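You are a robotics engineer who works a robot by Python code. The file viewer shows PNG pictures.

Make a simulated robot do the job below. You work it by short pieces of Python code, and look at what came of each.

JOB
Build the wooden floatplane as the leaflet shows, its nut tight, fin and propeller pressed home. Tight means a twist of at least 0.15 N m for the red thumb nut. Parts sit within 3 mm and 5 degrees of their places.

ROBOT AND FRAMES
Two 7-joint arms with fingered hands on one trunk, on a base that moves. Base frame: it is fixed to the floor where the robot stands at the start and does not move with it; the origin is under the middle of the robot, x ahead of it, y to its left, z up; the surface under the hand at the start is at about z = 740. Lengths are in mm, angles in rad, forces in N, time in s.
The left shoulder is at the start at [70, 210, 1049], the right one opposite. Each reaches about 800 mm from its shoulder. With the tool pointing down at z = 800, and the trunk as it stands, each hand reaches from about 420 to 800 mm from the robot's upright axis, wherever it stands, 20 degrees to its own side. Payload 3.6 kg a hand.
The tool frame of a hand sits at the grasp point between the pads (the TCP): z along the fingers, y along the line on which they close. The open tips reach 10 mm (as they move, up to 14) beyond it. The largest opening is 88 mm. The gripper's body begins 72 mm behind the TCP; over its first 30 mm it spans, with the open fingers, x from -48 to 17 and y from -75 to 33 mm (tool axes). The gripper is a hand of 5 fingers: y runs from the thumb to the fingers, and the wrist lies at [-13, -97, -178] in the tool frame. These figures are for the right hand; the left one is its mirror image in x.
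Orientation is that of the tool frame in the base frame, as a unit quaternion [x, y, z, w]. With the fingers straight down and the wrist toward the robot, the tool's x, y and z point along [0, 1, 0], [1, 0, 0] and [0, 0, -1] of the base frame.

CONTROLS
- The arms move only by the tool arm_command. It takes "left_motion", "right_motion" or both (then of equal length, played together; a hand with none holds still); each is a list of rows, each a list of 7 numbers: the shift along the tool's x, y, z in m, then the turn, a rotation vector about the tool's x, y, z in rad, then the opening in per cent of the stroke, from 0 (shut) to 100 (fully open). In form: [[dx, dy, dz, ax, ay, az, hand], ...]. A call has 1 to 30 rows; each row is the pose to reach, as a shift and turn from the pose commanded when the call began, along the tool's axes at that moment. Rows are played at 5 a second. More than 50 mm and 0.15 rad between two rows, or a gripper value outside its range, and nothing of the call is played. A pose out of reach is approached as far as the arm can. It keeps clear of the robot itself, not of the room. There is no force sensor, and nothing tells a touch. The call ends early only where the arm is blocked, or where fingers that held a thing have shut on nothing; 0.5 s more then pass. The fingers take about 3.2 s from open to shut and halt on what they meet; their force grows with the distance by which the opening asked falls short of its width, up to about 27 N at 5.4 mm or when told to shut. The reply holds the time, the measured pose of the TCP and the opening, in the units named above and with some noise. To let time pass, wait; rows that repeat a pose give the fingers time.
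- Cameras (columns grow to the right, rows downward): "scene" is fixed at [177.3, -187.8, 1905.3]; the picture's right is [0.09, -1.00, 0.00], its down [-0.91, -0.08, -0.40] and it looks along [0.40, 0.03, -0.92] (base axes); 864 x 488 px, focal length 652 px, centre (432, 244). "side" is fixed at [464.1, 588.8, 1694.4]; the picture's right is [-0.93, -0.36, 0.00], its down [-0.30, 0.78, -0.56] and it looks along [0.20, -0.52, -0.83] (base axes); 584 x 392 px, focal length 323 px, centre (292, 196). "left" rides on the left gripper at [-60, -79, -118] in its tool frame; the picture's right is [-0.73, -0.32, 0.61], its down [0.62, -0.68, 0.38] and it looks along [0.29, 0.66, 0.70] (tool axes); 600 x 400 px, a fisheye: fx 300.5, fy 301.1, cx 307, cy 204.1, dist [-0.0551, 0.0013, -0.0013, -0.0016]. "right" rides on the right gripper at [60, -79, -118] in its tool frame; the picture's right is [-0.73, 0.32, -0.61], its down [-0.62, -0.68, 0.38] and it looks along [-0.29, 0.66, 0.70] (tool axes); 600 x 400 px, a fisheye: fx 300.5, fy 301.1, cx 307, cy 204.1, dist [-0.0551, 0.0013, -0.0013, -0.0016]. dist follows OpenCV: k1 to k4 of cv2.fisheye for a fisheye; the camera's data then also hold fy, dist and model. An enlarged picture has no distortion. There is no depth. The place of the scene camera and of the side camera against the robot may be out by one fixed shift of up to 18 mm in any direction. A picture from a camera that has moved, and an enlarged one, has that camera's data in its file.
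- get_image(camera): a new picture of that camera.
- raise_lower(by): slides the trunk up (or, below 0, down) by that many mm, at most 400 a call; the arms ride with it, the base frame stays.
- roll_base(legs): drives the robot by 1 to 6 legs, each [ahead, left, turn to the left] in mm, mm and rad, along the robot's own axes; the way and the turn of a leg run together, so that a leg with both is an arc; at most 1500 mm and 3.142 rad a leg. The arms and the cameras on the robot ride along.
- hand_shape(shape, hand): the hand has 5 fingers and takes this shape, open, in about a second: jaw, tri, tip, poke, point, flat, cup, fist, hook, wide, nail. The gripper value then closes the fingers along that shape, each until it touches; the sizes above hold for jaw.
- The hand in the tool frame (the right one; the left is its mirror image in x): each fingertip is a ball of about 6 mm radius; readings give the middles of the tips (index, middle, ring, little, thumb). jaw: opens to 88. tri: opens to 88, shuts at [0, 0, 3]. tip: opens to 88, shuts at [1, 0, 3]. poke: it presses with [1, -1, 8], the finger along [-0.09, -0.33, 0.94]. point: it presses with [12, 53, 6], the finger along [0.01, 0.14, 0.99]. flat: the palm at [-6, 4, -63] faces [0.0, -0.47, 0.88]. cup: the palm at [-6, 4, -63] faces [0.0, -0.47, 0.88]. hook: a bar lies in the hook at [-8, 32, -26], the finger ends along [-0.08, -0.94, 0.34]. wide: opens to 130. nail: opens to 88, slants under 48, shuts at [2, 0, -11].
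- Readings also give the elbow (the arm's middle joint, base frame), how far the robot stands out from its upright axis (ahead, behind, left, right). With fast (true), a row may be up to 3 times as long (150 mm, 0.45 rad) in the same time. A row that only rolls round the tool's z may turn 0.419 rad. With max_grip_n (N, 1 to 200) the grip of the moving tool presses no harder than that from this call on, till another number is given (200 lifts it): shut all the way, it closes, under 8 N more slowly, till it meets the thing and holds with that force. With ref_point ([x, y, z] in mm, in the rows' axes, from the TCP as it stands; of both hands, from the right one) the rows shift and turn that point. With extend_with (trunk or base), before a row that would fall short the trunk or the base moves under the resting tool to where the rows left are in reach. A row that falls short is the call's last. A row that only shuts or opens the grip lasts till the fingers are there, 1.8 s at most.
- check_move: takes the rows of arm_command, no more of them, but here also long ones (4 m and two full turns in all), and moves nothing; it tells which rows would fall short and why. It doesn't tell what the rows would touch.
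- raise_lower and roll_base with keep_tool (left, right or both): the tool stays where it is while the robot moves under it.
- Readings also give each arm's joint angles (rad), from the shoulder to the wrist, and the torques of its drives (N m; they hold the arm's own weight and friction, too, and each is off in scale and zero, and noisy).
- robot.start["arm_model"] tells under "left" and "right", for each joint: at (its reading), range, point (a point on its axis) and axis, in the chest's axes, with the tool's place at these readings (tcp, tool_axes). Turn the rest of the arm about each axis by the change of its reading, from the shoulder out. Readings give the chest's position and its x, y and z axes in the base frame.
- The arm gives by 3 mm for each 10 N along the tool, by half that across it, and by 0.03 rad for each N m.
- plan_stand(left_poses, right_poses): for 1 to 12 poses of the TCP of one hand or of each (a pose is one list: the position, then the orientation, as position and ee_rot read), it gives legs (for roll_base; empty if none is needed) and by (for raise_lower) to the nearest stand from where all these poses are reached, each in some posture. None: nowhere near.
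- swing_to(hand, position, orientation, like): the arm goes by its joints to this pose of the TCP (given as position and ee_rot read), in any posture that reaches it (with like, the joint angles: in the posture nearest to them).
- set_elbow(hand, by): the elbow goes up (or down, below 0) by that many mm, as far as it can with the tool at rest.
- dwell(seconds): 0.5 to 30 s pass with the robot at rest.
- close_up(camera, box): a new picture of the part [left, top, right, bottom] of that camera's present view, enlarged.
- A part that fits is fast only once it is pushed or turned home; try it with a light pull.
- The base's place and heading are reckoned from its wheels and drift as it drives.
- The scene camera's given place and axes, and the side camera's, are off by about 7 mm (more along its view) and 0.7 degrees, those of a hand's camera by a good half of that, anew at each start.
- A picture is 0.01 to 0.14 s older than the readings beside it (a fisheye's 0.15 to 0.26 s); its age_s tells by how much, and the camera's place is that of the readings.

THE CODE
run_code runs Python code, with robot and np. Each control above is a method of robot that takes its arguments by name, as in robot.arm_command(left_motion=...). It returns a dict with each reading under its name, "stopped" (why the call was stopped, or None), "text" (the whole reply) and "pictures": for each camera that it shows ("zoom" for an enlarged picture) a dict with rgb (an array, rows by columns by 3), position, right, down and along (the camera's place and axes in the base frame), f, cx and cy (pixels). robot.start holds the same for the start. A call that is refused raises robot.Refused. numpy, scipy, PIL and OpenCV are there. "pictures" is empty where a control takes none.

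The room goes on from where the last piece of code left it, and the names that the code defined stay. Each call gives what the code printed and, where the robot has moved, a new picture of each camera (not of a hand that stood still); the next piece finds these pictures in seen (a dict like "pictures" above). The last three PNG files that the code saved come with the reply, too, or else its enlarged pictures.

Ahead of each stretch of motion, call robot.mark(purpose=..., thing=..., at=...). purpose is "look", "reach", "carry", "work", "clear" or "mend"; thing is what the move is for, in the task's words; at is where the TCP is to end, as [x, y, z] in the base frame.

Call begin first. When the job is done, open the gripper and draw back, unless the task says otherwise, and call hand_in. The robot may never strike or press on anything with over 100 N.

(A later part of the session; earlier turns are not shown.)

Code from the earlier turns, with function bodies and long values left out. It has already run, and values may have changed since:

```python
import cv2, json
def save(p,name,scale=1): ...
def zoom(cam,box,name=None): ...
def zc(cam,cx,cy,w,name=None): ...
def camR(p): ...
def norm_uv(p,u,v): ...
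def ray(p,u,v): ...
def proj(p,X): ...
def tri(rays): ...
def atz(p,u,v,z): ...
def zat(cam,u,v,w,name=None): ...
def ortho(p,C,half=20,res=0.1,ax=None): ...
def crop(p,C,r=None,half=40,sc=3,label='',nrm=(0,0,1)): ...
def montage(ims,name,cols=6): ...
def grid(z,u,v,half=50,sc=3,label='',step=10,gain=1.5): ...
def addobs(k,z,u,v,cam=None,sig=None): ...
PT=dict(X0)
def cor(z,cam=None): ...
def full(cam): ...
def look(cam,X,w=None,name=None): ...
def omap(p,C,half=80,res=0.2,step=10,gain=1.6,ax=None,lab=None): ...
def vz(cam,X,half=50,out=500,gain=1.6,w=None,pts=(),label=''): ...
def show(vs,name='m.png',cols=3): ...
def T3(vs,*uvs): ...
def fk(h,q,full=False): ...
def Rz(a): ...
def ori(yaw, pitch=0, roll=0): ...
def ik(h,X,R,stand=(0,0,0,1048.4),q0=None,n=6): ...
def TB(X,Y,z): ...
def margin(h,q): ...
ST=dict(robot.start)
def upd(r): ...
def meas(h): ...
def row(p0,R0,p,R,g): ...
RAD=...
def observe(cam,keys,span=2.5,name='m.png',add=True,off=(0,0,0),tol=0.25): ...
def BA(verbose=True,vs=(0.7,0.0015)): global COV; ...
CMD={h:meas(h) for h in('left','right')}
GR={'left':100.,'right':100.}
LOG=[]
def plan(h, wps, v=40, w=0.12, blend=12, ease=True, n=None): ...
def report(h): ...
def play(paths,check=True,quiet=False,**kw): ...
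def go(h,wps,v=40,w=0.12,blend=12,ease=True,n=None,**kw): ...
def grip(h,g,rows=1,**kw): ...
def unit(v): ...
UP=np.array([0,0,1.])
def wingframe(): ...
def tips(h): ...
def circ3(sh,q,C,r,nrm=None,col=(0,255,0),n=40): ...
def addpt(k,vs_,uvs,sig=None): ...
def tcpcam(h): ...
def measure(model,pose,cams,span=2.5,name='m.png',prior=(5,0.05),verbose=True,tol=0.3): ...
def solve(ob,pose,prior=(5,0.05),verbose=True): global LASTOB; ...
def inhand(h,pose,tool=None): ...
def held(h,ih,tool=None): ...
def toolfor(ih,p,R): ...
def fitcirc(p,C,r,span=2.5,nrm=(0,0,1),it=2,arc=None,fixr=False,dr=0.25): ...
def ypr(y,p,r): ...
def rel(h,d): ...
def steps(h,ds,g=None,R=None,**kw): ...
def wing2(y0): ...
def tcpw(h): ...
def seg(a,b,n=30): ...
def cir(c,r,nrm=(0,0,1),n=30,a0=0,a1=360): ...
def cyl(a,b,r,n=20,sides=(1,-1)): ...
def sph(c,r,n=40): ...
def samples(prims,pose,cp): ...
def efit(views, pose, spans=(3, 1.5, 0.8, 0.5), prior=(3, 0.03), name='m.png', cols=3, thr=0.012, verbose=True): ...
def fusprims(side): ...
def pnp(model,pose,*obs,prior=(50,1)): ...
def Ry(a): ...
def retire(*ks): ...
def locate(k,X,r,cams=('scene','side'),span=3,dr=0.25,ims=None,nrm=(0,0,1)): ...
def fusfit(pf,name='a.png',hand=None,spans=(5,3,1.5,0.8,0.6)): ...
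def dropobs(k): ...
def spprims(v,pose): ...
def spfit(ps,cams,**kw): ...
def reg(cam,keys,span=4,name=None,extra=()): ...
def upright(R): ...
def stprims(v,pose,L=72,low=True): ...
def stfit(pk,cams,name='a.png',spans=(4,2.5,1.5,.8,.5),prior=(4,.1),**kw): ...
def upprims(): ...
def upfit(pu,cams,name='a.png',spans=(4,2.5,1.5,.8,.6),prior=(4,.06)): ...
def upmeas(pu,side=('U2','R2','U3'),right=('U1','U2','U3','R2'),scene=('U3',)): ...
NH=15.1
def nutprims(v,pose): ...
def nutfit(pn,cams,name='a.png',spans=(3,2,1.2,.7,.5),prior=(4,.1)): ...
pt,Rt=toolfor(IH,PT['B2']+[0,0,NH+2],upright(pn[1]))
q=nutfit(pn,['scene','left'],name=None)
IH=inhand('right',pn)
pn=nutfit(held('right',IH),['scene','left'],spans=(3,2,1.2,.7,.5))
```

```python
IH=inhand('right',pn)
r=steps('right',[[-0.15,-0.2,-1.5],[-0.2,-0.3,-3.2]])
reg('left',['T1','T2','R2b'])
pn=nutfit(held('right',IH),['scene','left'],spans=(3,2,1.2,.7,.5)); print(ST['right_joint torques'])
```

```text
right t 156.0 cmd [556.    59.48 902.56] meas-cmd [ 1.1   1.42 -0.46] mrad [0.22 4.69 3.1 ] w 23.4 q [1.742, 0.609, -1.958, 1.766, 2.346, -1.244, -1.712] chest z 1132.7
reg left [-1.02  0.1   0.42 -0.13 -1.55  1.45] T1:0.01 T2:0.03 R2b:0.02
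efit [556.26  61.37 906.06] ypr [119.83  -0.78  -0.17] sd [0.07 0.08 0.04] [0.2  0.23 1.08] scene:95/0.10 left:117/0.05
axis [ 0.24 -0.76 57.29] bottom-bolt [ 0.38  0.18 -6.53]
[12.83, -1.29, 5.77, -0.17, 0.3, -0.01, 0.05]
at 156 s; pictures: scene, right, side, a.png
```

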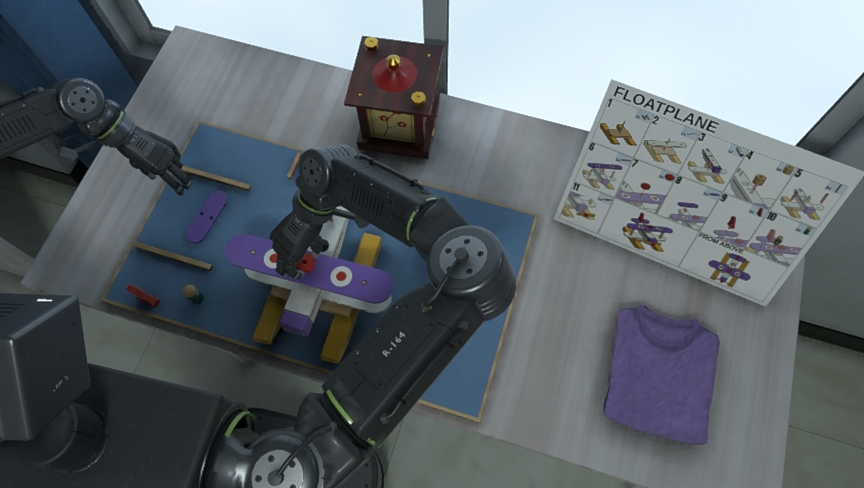

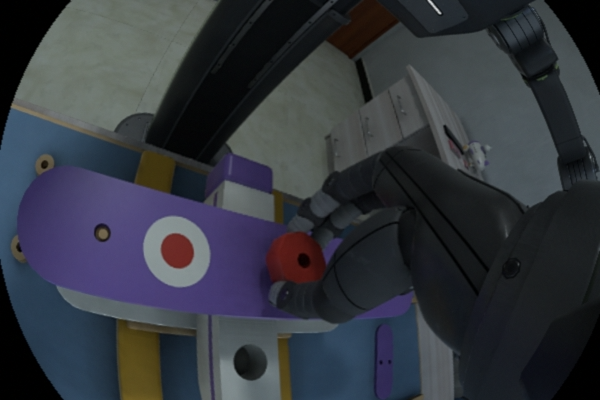

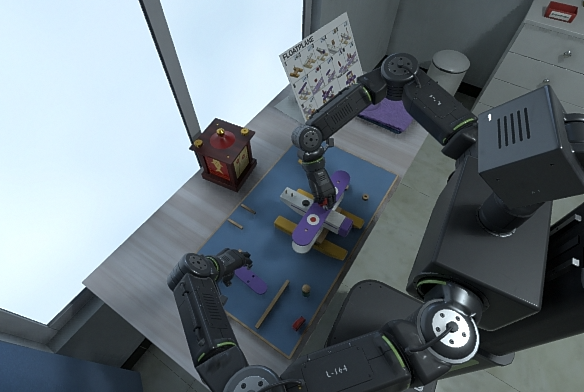

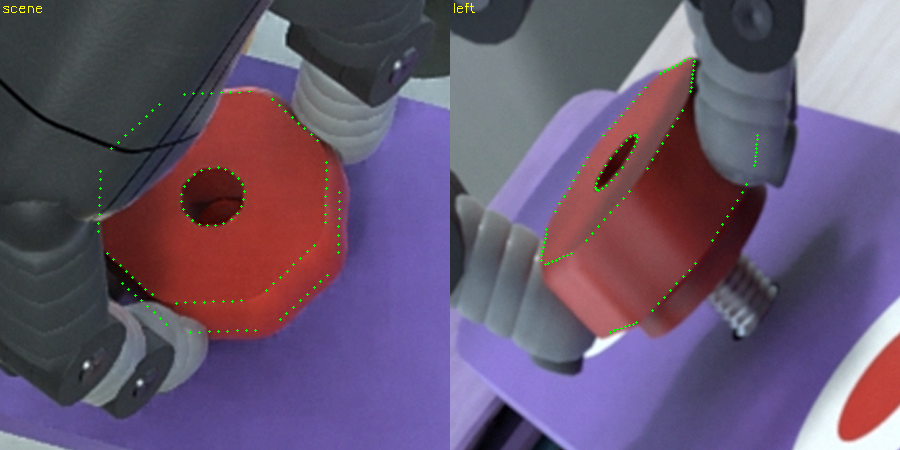

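```python
IH=inhand('right',pn)
r=steps('right',[[-0.1,0,-1.7],[-0.2,0,-3.6]])
reg('left',['T1','T2','R2b'])
pn=nutfit(held('right',IH),['scene','left'],spans=(3,2,1.2,.7,.5),name=None); print(ST['right_joint torques']); show([vz('left',PT['B2'],30,350,w=70)])
```

```text
right t 156.8 cmd [555.8   59.48 898.96] meas-cmd [-0.1   1.52 -0.46] mrad [0.22 4.69 3.1 ] w 24.5 q [1.735, 0.607, -1.96, 1.765, 2.34, -1.241, -1.714] chest z 1132.7
reg left [-0.99  0.12  0.37 -0.15 -1.49  1.46] T1:0.02 T2:0.03 R2b:0.02
efit [555.6  61.4 902.3] ypr [119.13   0.07  -0.09] sd [0.07 0.07 0.04] [0.22 0.25 1.15] scene:99/0.10 left:114/0.07
axis [-0.11  0.02 57.3 ] bottom-bolt [ -0.19   0.   -10.3 ]
[13.03, -1.14, 6.15, -0.26, 0.3, 0.22, 0.02]
at 157 s; pictures: scene, right, side, m.png
```

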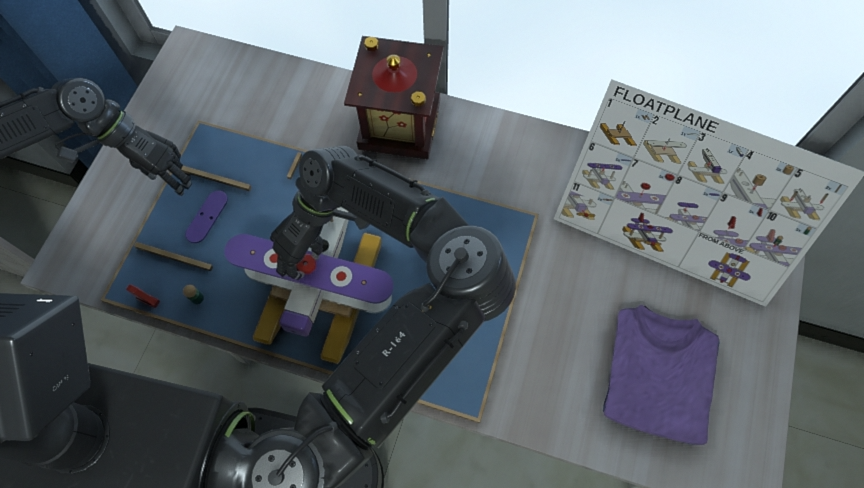

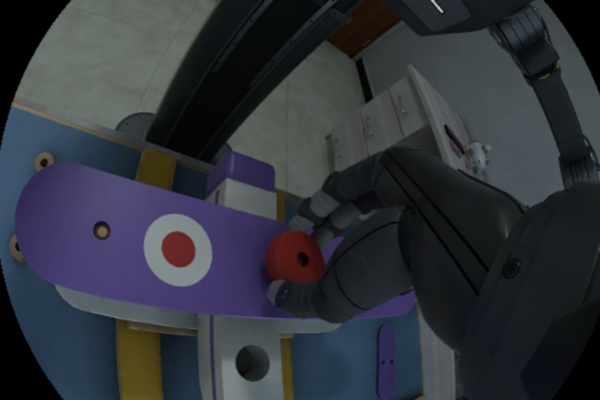

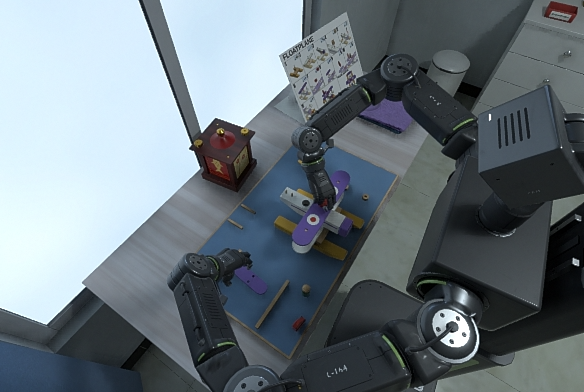

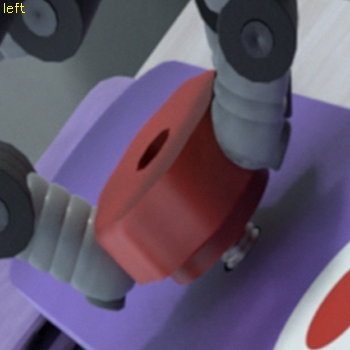

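```python
IH=inhand('right',pn)
r=steps('right',[-1.5,-3.2])
reg('left',['T1','T2','R2b'])
pn=nutfit(held('right',IH),['scene','left'],spans=(3,2,1.2,.7,.5),name=None); print(ST['right_joint torques']); show([vz('left',PT['B2'],30,350,w=70)])
```

```text
right t 157.8 cmd [555.8   59.48 895.76] meas-cmd [0.1  0.22 1.64] mrad [0.22 4.69 3.1 ] w 24.5 q [1.731, 0.609, -1.96, 1.765, 2.337, -1.241, -1.716] chest z 1131.9
reg left [-1.    0.18  0.22 -0.18 -1.58  1.24] T1:0.02 T2:0.04 R2b:0.01
efit [556.81  61.37 899.39] ypr [117.96   3.85   0.88] sd [0.08 0.1  0.07] [0.44 0.47 1.3 ] scene:93/0.17 left:89/0.17
axis [-1.03  3.81 57.16] bottom-bolt [  1.26  -1.03 -13.17]
[11.35, -0.32, 4.67, -0.46, -0.17, 0.29, -0.13]
at 158 s; pictures: scene, side, m.png
```

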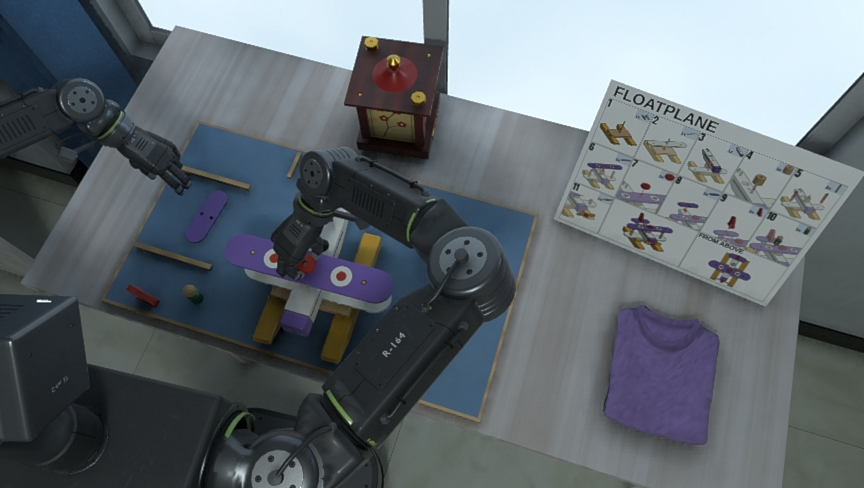

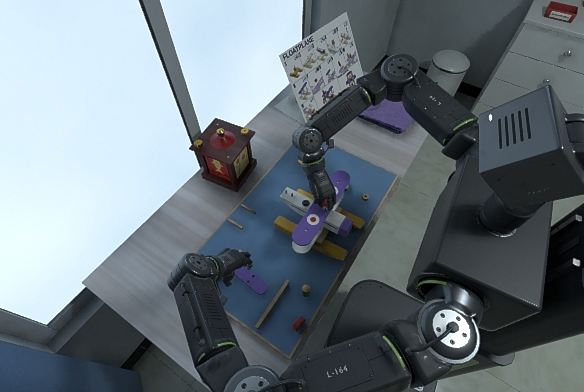

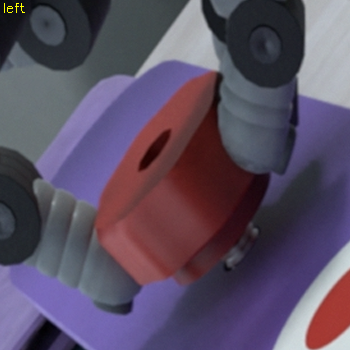

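```python
pn=nutfit((PT['B2']+[0,0,4.3],Rz(119.5)),['scene','left'],spans=(1.5,1.2,.7,.5),name=None)
def yawof(R): return np.degrees(np.arctan2(R[1,1],R[0,1]))
def turnpath(h,C,deg,dz=0,step=8.0,g=None,fr=None):
    p,R=fr or CMD[h]; n=int(np.ceil(abs(deg)/step+1.6)); sp=np.ones(n)
    if n>=4: sp[[0,-1]]=.4; sp[[1,-2]]=.8
    return [(C+Rz(deg*s)@(p-C)+[0,0,dz*s],Rz(deg*s)@R,GR[h] if g is None else g) for s in np.cumsum(sp)/sp.sum()]
print(yawof(CMD['right'][1]),-CMD['right'][1][:,2]*57.3,ST['right_fingertips'])
E=np.array([x-p for h,p,Rc,x,R in LOG if h=='right' and np.linalg.norm(p[:2]-PT['B2'][:2])<10]); print(E.mean(0),E.std(0))
AX=PT['B2']-[0.4,1.4,0]
robot.mark(purpose='work',thing='red thumb nut',at=list(PT['B2']+[0,0,-3]))
r=play({'right':turnpath('right',AX,-135,dz=0)})
reg('left',['T1','T2','R2b'])
pn=nutfit((PT['B2']+[0,0,3.7],Rz(119.5-135)),['side','left'],spans=(2,1.2,.7,.5)); print(ST['right_joint torques'],ST['right_fingertips'])
```

```text
efit [555.65  61.48 902.06] ypr [118.55   0.22   0.01] sd [0.07 0.07 0.04] [0.2  0.26 1.17] scene:94/0.10 left:118/0.07
axis [-0.1  0.2 57.3] bottom-bolt [ -0.14   0.03 -10.54]
140.50213636958713 [-1.08 -1.76 57.26] [[7.6, 17.9, 3.0], [-7.9, 18.2, 2.3], [-20.7, -3.6, -55.3], [-31.3, -3.8, -58.3], [1.0, -19.6, 2.3]]
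[ 0.88  1.7  -0.05] [0.7  0.75 0.73]
right t 162.1 cmd [554.78  60.09 895.76] meas-cmd [1.42 1.91 1.54] mrad [ 0.36 -6.01  0.41] w 23.5 q [1.772, 0.689, -2.023, 2.45, 0.731, -1.309, 1.707] chest z 1133.7
reg left [-0.86  0.17  0.39 -0.25 -1.31  1.6 ] T1:0.01 T2:0.03 R2b:0.02
efit [555.58  61.46 901.5 ] ypr [-14.14   0.16  -0.05] sd [0.07 0.1  0.05] [0.21 0.26 1.15] side:103/0.12 left:114/0.08
axis [ 0.16  0.01 57.3 ] bottom-bolt [ -0.29   0.06 -11.09]
[9.53, -0.62, 3.29, 1.43, 0.35, -0.4, 0.0] [[7.1, 16.8, 3.9], [-7.2, 17.9, 2.6], [-20.7, -3.6, -55.3], [-31.3, -3.8, -58.3], [-0.6, -19.2, 1.9]]
at 162 s; pictures: scene, right, side, a.png
```

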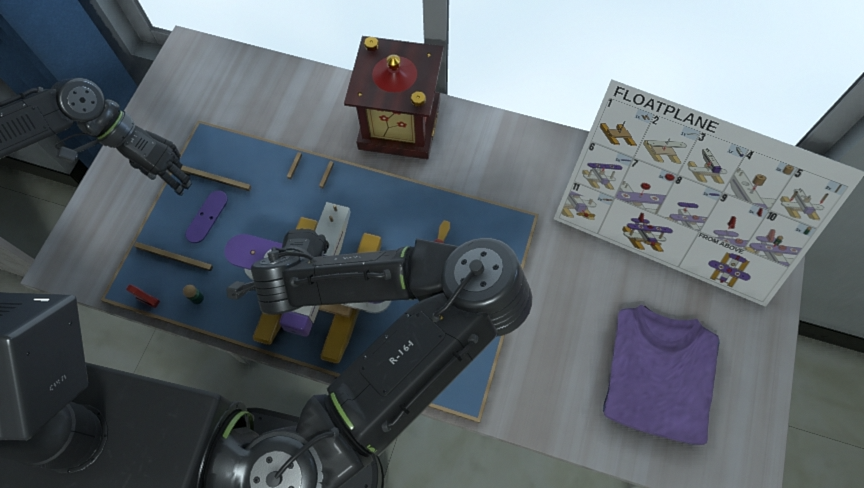

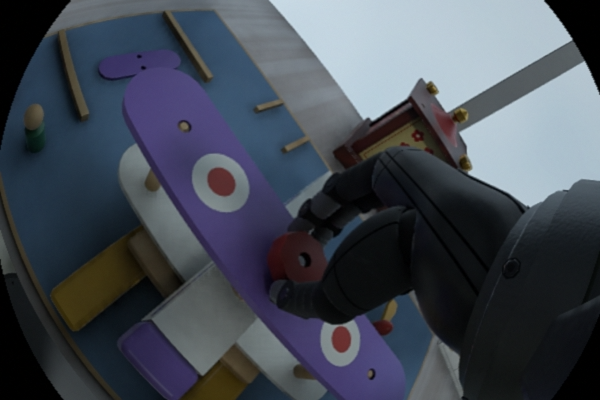

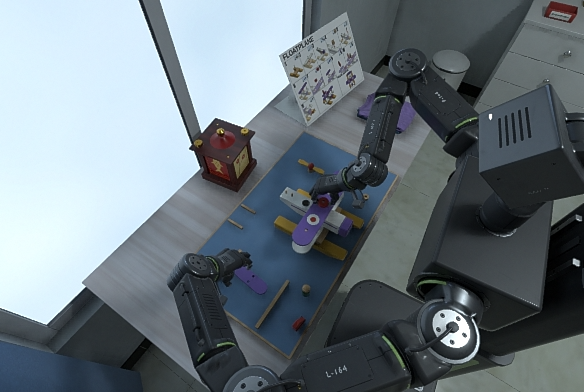

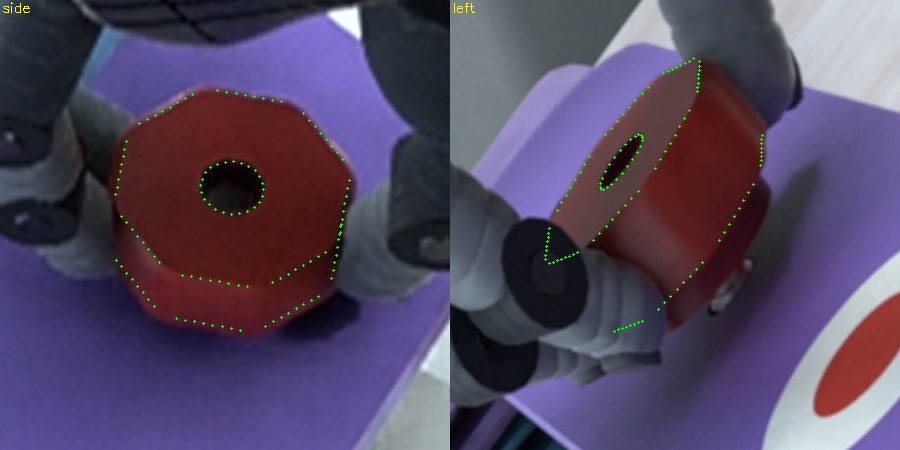

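```python
def easeN(n):
    sp=np.ones(n); sp[[0,-1]]=.38; sp[[1,-2]]=.72; return np.cumsum(sp)/sp.sum()
def back(y1,top,g=50):
    p0,R0=CMD['right']; y0=yawof(R0); p=np.array([AX[0],AX[1],top-3.2])
    grip('right',g,quiet=True)
    rows=[(p,ori(y0+5),g)]; n=int(np.ceil((y1-y0-5)/19+1.3)); sp=np.ones(n); sp[0]=.7; sp[-1]=.35; sp[-2]=.7
    rows+=[(p,ori(y0+5+(y1-y0-5)*s),g) for s in np.cumsum(sp)/sp.sum()]
    return play({'right':rows},quiet=True)
def turn(y1,dz=-0.7,step=11.5,N=12):
    grip('right',0,max_grip_n=N,quiet=True); p0,R0=CMD['right']; y0=yawof(R0); S=easeN(int(np.ceil((y0-y1)/step+1.8)))
    return play({'right':[(p0+[0,0,dz*(0.5 if i<len(S)-2 else 1)],ori(y0+(y1-y0)*s),0) for i,s in enumerate(S)]})
def nutnow(top,yaw,cams=('side','left')):
    reg('left',['T1','T2'])
    return nutfit((np.array([*PT['B2'][:2],top]),Rz(yaw)),list(cams),spans=(2,1.2,.7,.5),prior=(4,np.array([.01,.01,.2])))
back(143.4,901.5); report('right')
r=turn(-30); print(r['right_elbow'],r['right_fingertips'])
pn=nutnow(900.8,-30-22.5)
```

```text
right t 166.5 cmd [555.42  60.   898.3 ] meas-cmd [-0.02  0.7  -0.2 ] mrad [-4.48  4.46 -2.92] w 44.1 q [1.681, 0.585, -1.904, 1.738, 2.288, -1.314, -1.695] chest z 1137.3
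right t 172.3 cmd [555.42  60.   897.6 ] meas-cmd [ 1.28  1.9  -0.8 ] mrad [-2.46 -3.73 -4.44] w 24.2 q [2.023, 0.33, -2.217, 2.358, 1.068, -1.414, 2.477] chest z 1135.3
[475.7, -136.1, 1248.8] [[6.9, 17.3, 3.7], [-6.8, 17.0, 4.3], [-20.9, -3.4, -55.1], [-31.0, -4.4, -59.5], [0.4, -20.3, 1.9]]
reg left [-1.08  0.09  0.23 -0.05 -1.72  0.4 ] T1:0.03 T2:0.00
efit [555.35  60.99 901.22] ypr [-45.93  -0.23  -0.06] sd [0.07 0.11 0.05] [0.22 0.24 1.16] side:105/0.14 left:117/0.07
axis [-0.12  0.21 57.3 ] bottom-bolt [ -0.44  -0.46 -11.38]
at 172 s; pictures: scene, right, side, a.png
```

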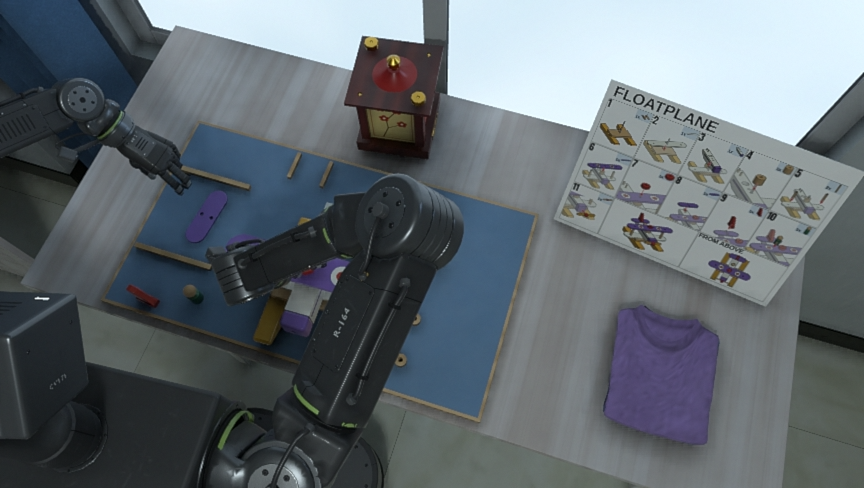

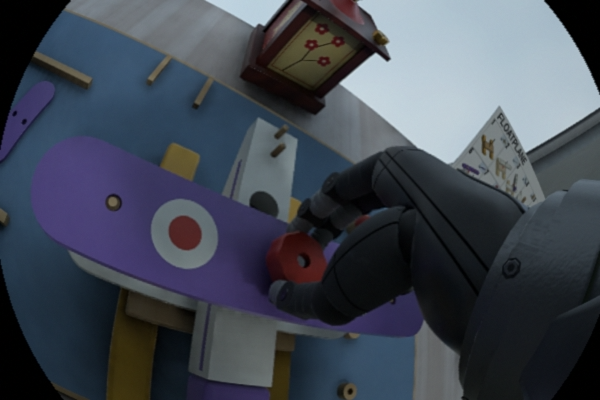

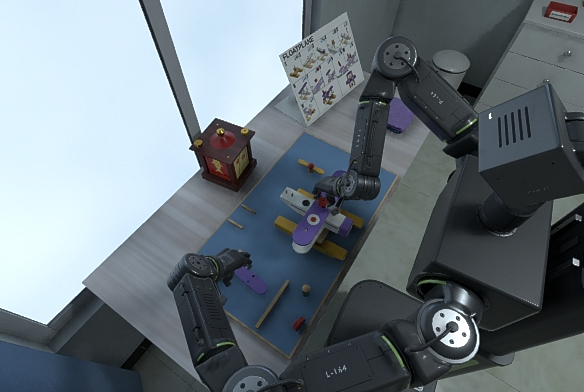

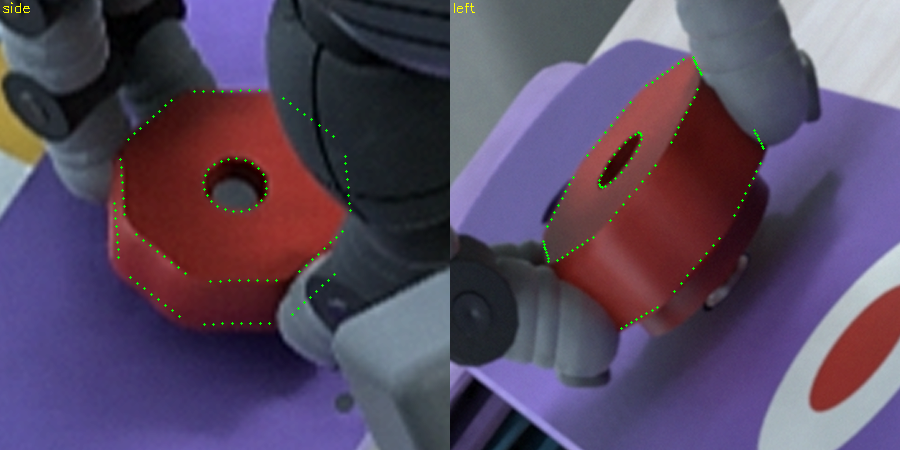

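```python
def nutnow(top,yaw,cams=('side','left')):
    z=look('side',PT['R2b']); C,rr,e=fitcirc(z,PT['R2b'],18,span=4); print('roundel shift',C-PT['R2b'],rr,e)
    PT['R2c']=C; RAD['R2c']=18; reg('left',['T1','T2','R2c'])
    return nutfit((np.array([*PT['B2'][:2],top]),Rz(yaw)),list(cams),spans=(2,1.2,.7,.5),prior=(4,np.array([.01,.01,.2])))
pn=nutnow(901,-46)
for i in range(2):
    back(150,pn[0][2]); r=turn(-30); pn=nutnow(pn[0][2]-0.6,-47)
```

```text
roundel shift [-0.52 -0.67  0.  ] 18.106931156681938 0.025475494440017954
reg left [-1.06  0.07  0.28  0.11 -1.61  1.34] T1:0.03 T2:0.01 R2c:0.01
efit [555.26  61.01 901.12] ypr [-46.34  -0.28  -0.06] sd [0.07 0.09 0.05] [0.21 0.24 1.17] side:108/0.10 left:117/0.08
axis [-0.15  0.24 57.3 ] bottom-bolt [ -0.52  -0.45 -11.48]
NOT PLAYED: right hand would fall short: row 12 (row 12: joint 3, 7 at its end (1 is at the shoulder); short by 2.0 mm and 1.641 rad; another posture of the arm reaches the last pose; with extend_with the robot looks for a place from which the rows are in reach)
right fingertips at the last pose, as now bent (base frame): [[528.0, 69.0, 894.0], [535.0, 81.0, 895.0], [572.0, 77.0, 945.0], [577.0, 85.0, 952.0], [581.0, 47.0, 896.0]]
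Traceback (most recent call last):
  File "code85", line 8, in <module>
    back(150,pn[0][2]); r=turn(-30); pn=nutnow(pn[0][2]-0.6,-47)
    ~~~~^^^^^^^^^^^^^^
  File "code84", line 9, in back
    return play({'right':rows},quiet=True)
  File "code20", line 76, in play
    if 'every row is in reach' not in t: print('NOT PLAYED:',t); raise RuntimeError('reach')
                                                                 ^^^^^^^^^^^^^^^^^^^^^^^^^^^
RuntimeError: reach
at 174 s; pictures: scene, right, side, a.png
```

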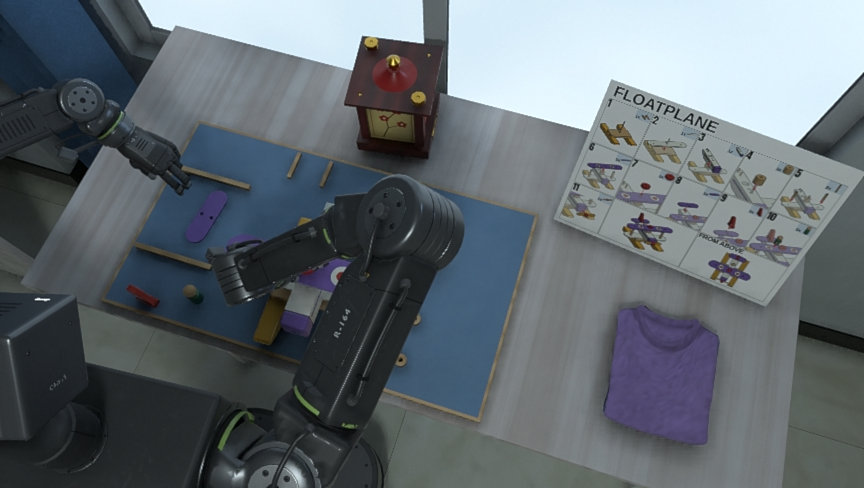

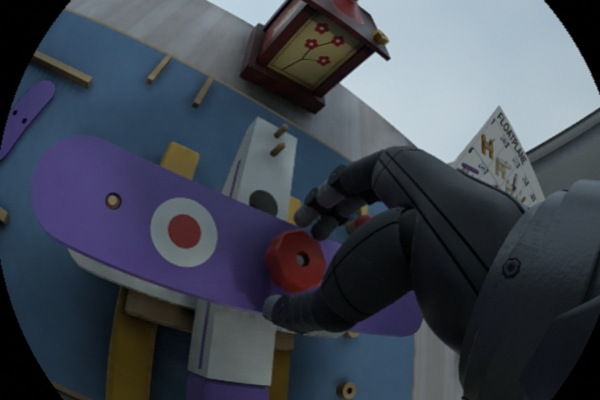

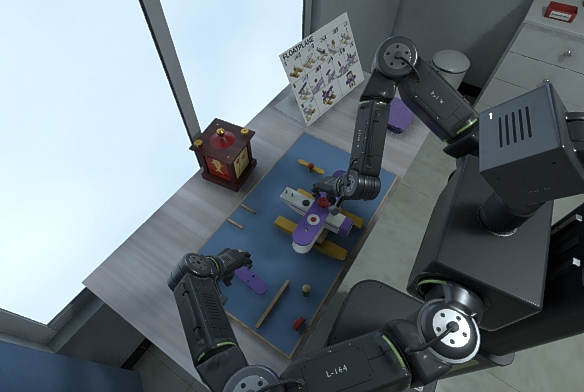

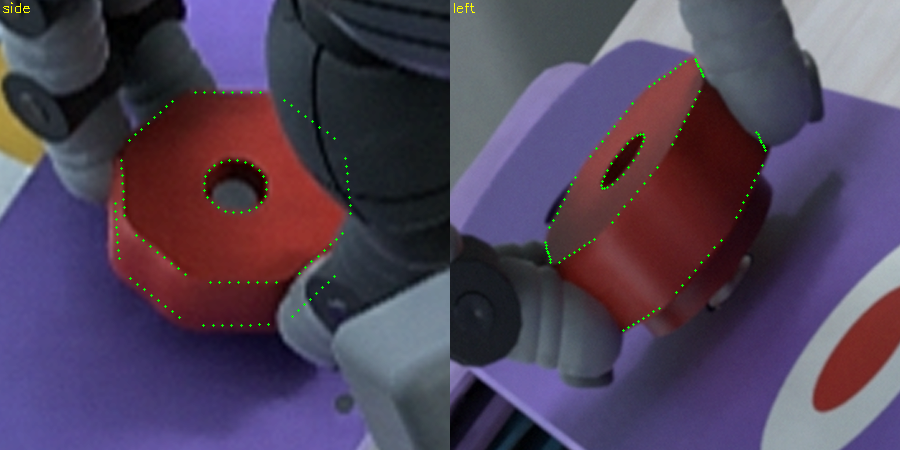

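```python
def back(y1,top,g=50):
    p0,R0=CMD['right']; y0=yawof(R0); p=np.array([AX[0],AX[1],top-3.2])
    if GR['right']!=g: grip('right',g,quiet=True)
    rows=[(p,ori(y0+5),g)]; n=int(np.ceil((y1-y0-5)/19+1.3)); sp=np.ones(n); sp[0]=.7; sp[-1]=.35; sp[-2]=.7
    rows+=[(p,ori(y0+5+(y1-y0-5)*s),g) for s in np.cumsum(sp)/sp.sum()]
    return play({'right':rows},quiet=True)
for i in range(2):
    AX=pn[0]-[0.4,1.2,0]
    back(149,pn[0][2]); r=turn(-26); pn=nutnow(pn[0][2]-0.6,-44)
```

```text
right t 182.9 cmd [554.86  59.81 897.22] meas-cmd [ 0.24  1.39 -1.02] mrad [ 2.76 -0.64  0.19] w 21.3 q [2.009, 0.367, -2.211, 2.375, 1.018, -1.398, 2.41] chest z 1134.7
roundel shift [-1.5  -1.16  0.  ] 18.116968051190973 0.02728736521095776
reg left [-0.93  0.24  0.29 -0.35 -1.42  1.19] T1:0.02 T2:0.03 R2c:0.01
efit [554.29  60.53 900.53] ypr [-39.97  -0.1   -0.13] sd [0.07 0.11 0.05] [0.2  0.25 1.2 ] side:107/0.14 left:118/0.05
axis [ 0.01  0.16 57.3 ] bottom-bolt [ -1.53  -0.91 -12.07]
right t 193.3 cmd [553.89  59.33 896.63] meas-cmd [ 0.71  1.47 -0.53] mrad [1.7  1.06 1.88] w 23.2 q [2.011, 0.367, -2.213, 2.381, 1.018, -1.4, 2.41] chest z 1134.9
roundel shift [-2.33 -1.05  0.  ] 18.11539730455248 0.04600095926947745
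reg left [-0.9   0.2   0.32 -0.35 -1.4   1.08] T1:0.01 T2:0.04 R2c:0.01
efit [553.31  60.72 899.93] ypr [-35.76  -0.11  -0.09] sd [0.08 0.12 0.05] [0.19 0.24 1.16] side:101/0.17 left:117/0.06
axis [-0.04  0.14 57.3 ] bottom-bolt [ -2.5   -0.71 -12.66]
at 193 s; pictures: scene, right, side, a.png
```

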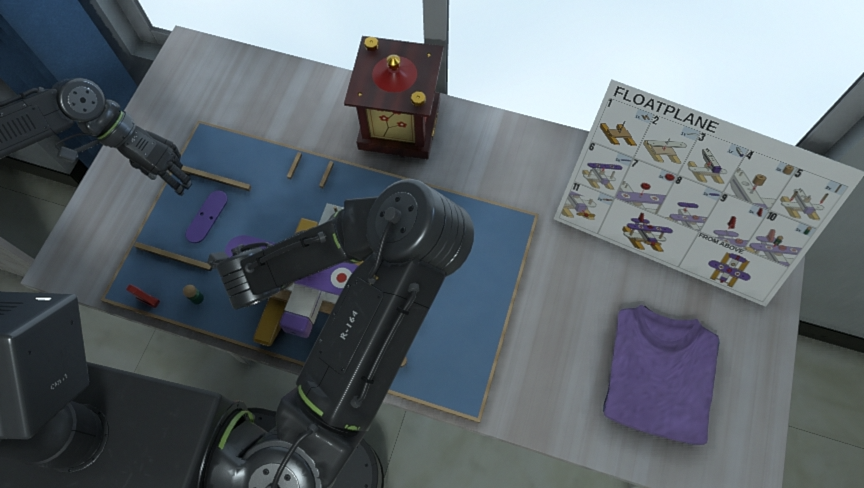

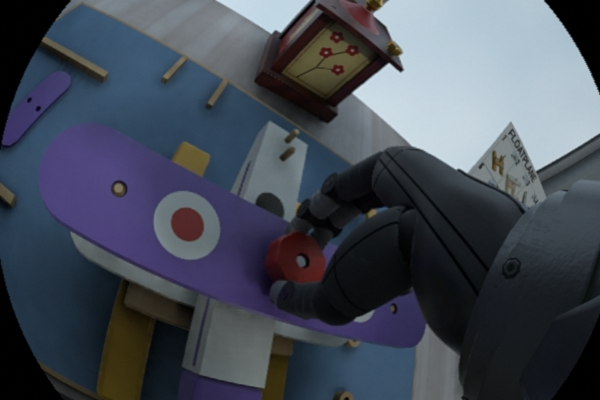

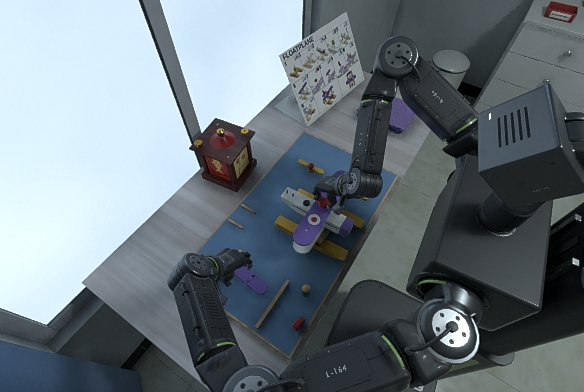

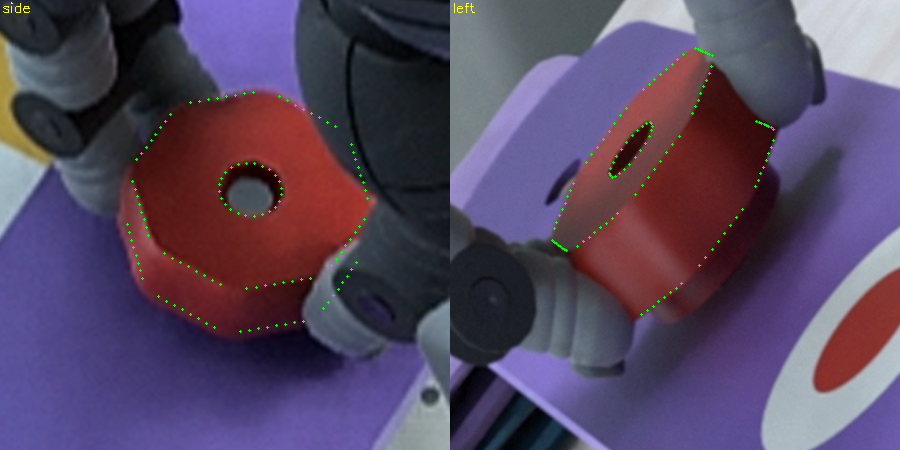

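```python
def nutnow(C0,yaw,cams=('side','left')):
    z=look('side',PT['R2c']); C,rr,e=fitcirc(z,PT['R2c'],18,span=5); print('roundel shift',C-PT['R2b'],round(rr,2),round(e,2))
    PT['R2c']=C; reg('left',['T1','T2','R2c'])
    pn=nutfit((np.array(C0),Rz(yaw)),list(cams),spans=(2,1.2,.7,.5),prior=(4,np.array([.01,.01,.2]))); d=C-pn[0]; print('wing yaw',np.degrees(np.arctan2(-d[0],d[1]))); return pn
def zyaw(R): return np.degrees(np.arctan2(R[1,0],R[0,0]))
for i in range(3):
    AX=pn[0]-[-0.5,1.1,0]; f0=zyaw(pn[1])+22.5; y0=f0+45*np.round((140-f0)/45); y0=float(np.clip(y0,128,149)); y1=max(y0-175,-28)
    y0=min(y0,yawof(CMD['right'][1])+176); print('stroke',y0,y1)
    back(y0,pn[0][2]); r=turn(y1); pn=nutnow(pn[0]-[0,0,0.58],y1-22.5+4)
```

```text
stroke 128.0 -28
right t 203.2 cmd [553.81  59.62 896.03] meas-cmd [-0.51  0.28  0.17] mrad [-2.06  3.43  4.57] w 23.5 q [2.019, 0.346, -2.22, 2.372, 1.044, -1.403, 2.445] chest z 1135.4
roundel shift [-2.45 -0.49  0.  ] 18.11 0.03
reg left [-0.82 -0.06  0.44  0.   -1.3   0.95] T1:0.00 T2:0.03 R2c:0.01
efit [553.04  61.25 899.37] ypr [-53.44  -0.2    0.02] sd [0.08 0.11 0.05] [0.2  0.24 1.34] side:104/0.17 left:118/0.09
axis [-0.13  0.14 57.3 ] bottom-bolt [ -2.74  -0.18 -13.22]
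wing yaw -11.589049118630175
stroke 147.99999999999997 -26.0
right t 213.6 cmd [553.54  60.15 895.47] meas-cmd [ 0.76  0.85 -0.27] mrad [ 2.76 -0.64 -1.51] w 23.0 q [1.995, 0.372, -2.206, 2.381, 1.007, -1.412, 2.412] chest z 1135.9
roundel shift [-2.48 -0.44  0.  ] 18.11 0.03
reg left [-0.8  -0.07  0.42  0.11 -1.2   1.06] T1:0.03 T2:0.00 R2c:0.01
efit [552.87  61.19 898.58] ypr [-52.89  -0.08  -0.03] sd [0.07 0.12 0.05] [0.19 0.22 1.25] side:104/0.15 left:114/0.05
axis [-0.02  0.08 57.3 ] bottom-bolt [ -2.95  -0.23 -14.02]
wing yaw -11.706010111830745
stroke 149.0 -26.0
right t 224.3 cmd [553.37  60.09 894.68] meas-cmd [-0.87  0.71 -0.98] mrad [0.   0.   0.19] w 24.7 q [1.99, 0.372, -2.201, 2.381, 1.011, -1.421, 2.41] chest z 1133.7
roundel shift [-3.52  0.37  0.  ] 18.11 0.03
reg left [-0.63 -0.15  0.51  0.2  -0.95  1.51] T1:0.02 T2:0.03 R2c:0.02
efit [551.93  62.01 897.88] ypr [-49.48  -0.17   0.06] sd [0.07 0.12 0.05] [0.19 0.24 1.19] side:102/0.11 left:115/0.05
axis [-0.16  0.09 57.3 ] bottom-bolt [ -3.84   0.59 -14.72]
wing yaw -11.611377837006525
at 224 s; pictures: scene, side, a.png
```

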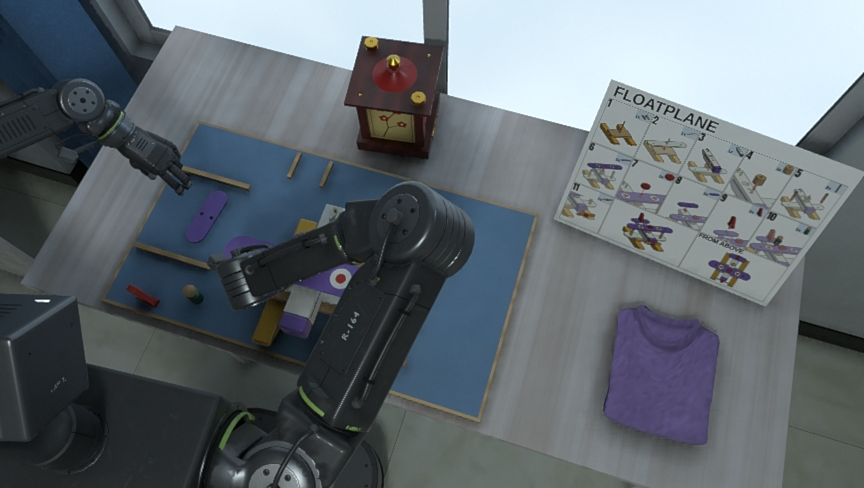

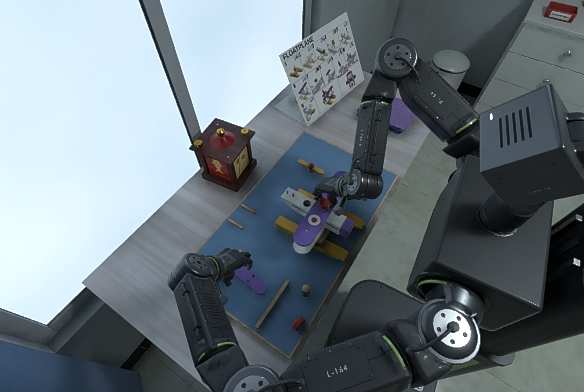

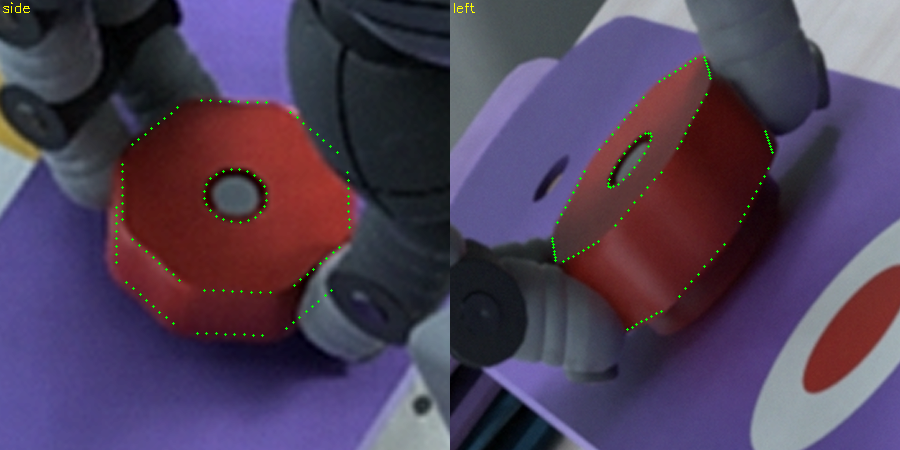

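```python
def planefit(pu,name=None,spans=(6,4,2.5,1.5,.8,.5)):
    pr=[cir([0,s*60,0],18,n=50) for s in(1,-1)]+[cir([0,s*60,0],9,n=30) for s in(1,-1)]
    ob=[]
    for c in('side','scene'):
        for s in(1,-1):
            X=pu[0]+pu[1]@[0,60*s,0]; z=look(c,X); im=ortho(z,X,40,0.2).astype(float); m=(im[...,0]>1.7*im[...,1])&(im[...,0]>1.7*im[...,2])&(im[...,0]>50)
            n,lab,st,cen=cv2.connectedComponentsWithStats(m.astype(np.uint8))
            for j in range(1,n):
                if abs(st[j,4]*.04/254.5-1)<0.15:
                    C=X+np.array([-(cen[j][1]-199.5),-(cen[j][0]-199.5),0])*.2; C,rr,e=fitcirc(z,C,9,span=1.5); ob.append((c,str(s),np.array([0,60.*s,0]),z['position'],unit(C-z['position']),0.2))
    return solve(ob,pu,(np.array([3,3,.01]),np.array([1e-4,1e-4,.3])))
AX=pn[0]-[-0.5,1.1,0]
back(149,pn[0][2]); grip('right',0,max_grip_n=12,quiet=True)
pu=planefit((np.array([*pn[0][:2],882.25]),Rz(-11.6))); print(ST['right_joint torques']); Y0=zyaw(pu[1])
def twist(deg,dz=0,step=8):
    p0,R0=CMD['right']; y0=yawof(R0); n=int(np.ceil(abs(deg)/step+1.8)); S=easeN(n) if n>=4 else np.arange(1,n+1)/n
    return play({'right':[(p0+[0,0,dz*s],ori(y0+deg*s),0) for s in S]},quiet=True)
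def nutinhand(pn):
    x,R=tcpcam('right'); V=[vz('right',x+[0,0,-4],30,450,w=130,gain=1.8)]; g=(x+[0,0,3],Rz(yawof(R)+NIH))
    q=efit([(v,nutprims(v,g)) for v in V],g,name='a.png',spans=(2.5,1.5,1,.6),prior=(2,np.array([.01,.01,.2])),verbose=False); return zyaw(q[1])-yawof(R)
NIH=-19; NIH=N0=nutinhand(pn); print('nut in hand',N0)
for d in(-60,-25,-22,-22,-22,-22):
    r=twist(d,dz=d/360*1.25-0.1); pu=planefit(pu); NIH=nutinhand(pn)
    print('hand',round(yawof(CMD['right'][1])),'nut in hand',round(NIH,1),'plane',round(zyaw(pu[1])-Y0,2),ST['right_joint torques'])
    if abs(zyaw(pu[1])-Y0)>1.2 or NIH-N0>7: break
```

```text
pose [551.88  61.34 882.25] ypr [-11.48   0.    -0.  ] sd [0.15 0.15 0.01] [0.01 0.01 0.14] si.1:0.01 sc.-1:0.02
[12.96, -0.24, 5.31, 0.42, 0.54, -0.33, 0.08]
nut in hand -19.76957192646296
pose [551.85  61.18 882.25] ypr [-11.51   0.    -0.  ] sd [2.9  0.63 0.01] [0.01 0.01 2.83] si.1:0.00
hand 89 nut in hand -17.9 plane -0.03 [10.83, -2.0, 5.17, -0.12, 0.08, 0.3, -0.01]
pose [551.89  61.32 882.25] ypr [-11.51   0.     0.  ] sd [0.13 0.12 0.01] [0.01 0.01 0.12] si.1:0.13 sc.1:0.10 sc.-1:0.03
hand 64 nut in hand -18.7 plane -0.04 [10.01, -1.24, 5.02, 0.42, -0.16, 0.22, 0.05]
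pose [551.89  61.31 882.25] ypr [-11.53  -0.     0.  ] sd [2.9  0.61 0.01] [0.01 0.01 2.83] si.1:0.12 sc.1:0.11
hand 42 nut in hand -17.2 plane -0.06 [9.95, -0.75, 4.79, 0.96, -0.3, 0.24, -0.03]
pose [551.87  61.18 882.25] ypr [-11.51  -0.     0.  ] sd [2.9  0.63 0.01] [0.01 0.01 2.83] si.1:0.00
hand 20 nut in hand -16.9 plane -0.04 [9.31, -1.09, 5.34, 0.79, -0.43, -0.02, 0.07]
pose [551.87  61.19 882.25] ypr [-11.5  -0.    0. ] sd [2.9  0.63 0.01] [0.01 0.01 2.83] si.1:0.00
hand -2 nut in hand -14.6 plane -0.02 [10.28, -1.64, 4.42, 1.32, -0.21, 0.19, 0.02]
pose [551.88  61.27 882.25] ypr [-11.5  -0.    0. ] sd [0.15 0.15 0.01] [0.01 0.01 0.14] si.1:0.08 sc.-1:0.07
hand -24 nut in hand -18.3 plane -0.02 [10.15, -0.4, 3.79, -0.12, -0.4, -0.41, 0.09]
at 241 s; pictures: scene, side, a.png
```

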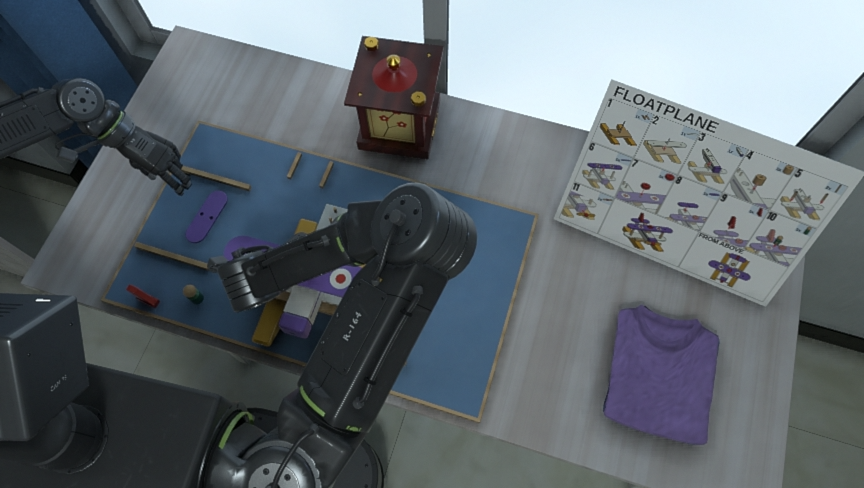

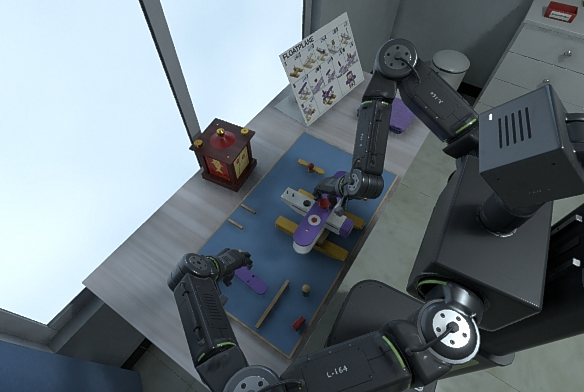

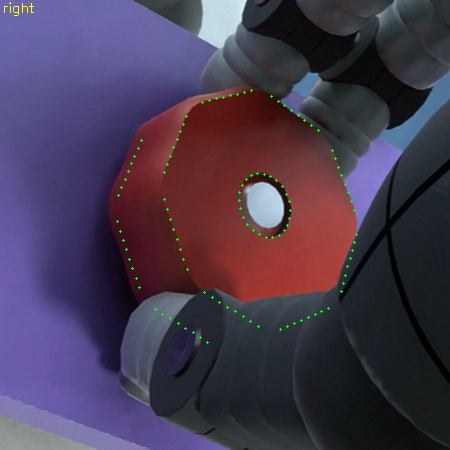

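```python
pn=nutnow(pn[0]-[0,0,0.6],-24-19)
v=vz('left',pn[0]-[0,0,10],22,800,w=60,gain=2.2)
circ3(v['show'],v,np.array([*pn[0][:2],882.25]),12,UP,n=30)
show([v],'b.png')
```

```text
roundel shift [-3.57  0.25  0.  ] 18.11 0.03
reg left [-0.64 -0.15  0.32  0.28 -0.98  1.2 ] T1:0.01 T2:0.04 R2c:0.02
efit [551.91  61.97 897.51] ypr [-41.04  -0.05   0.  ] sd [0.08 0.12 0.05] [0.19 0.23 1.28] side:108/0.14 left:113/0.06
axis [-0.04  0.03 57.3 ] bottom-bolt [ -3.9    0.56 -15.09]
wing yaw -11.599698451764425
at 241 s; pictures: a.png, b.png
```

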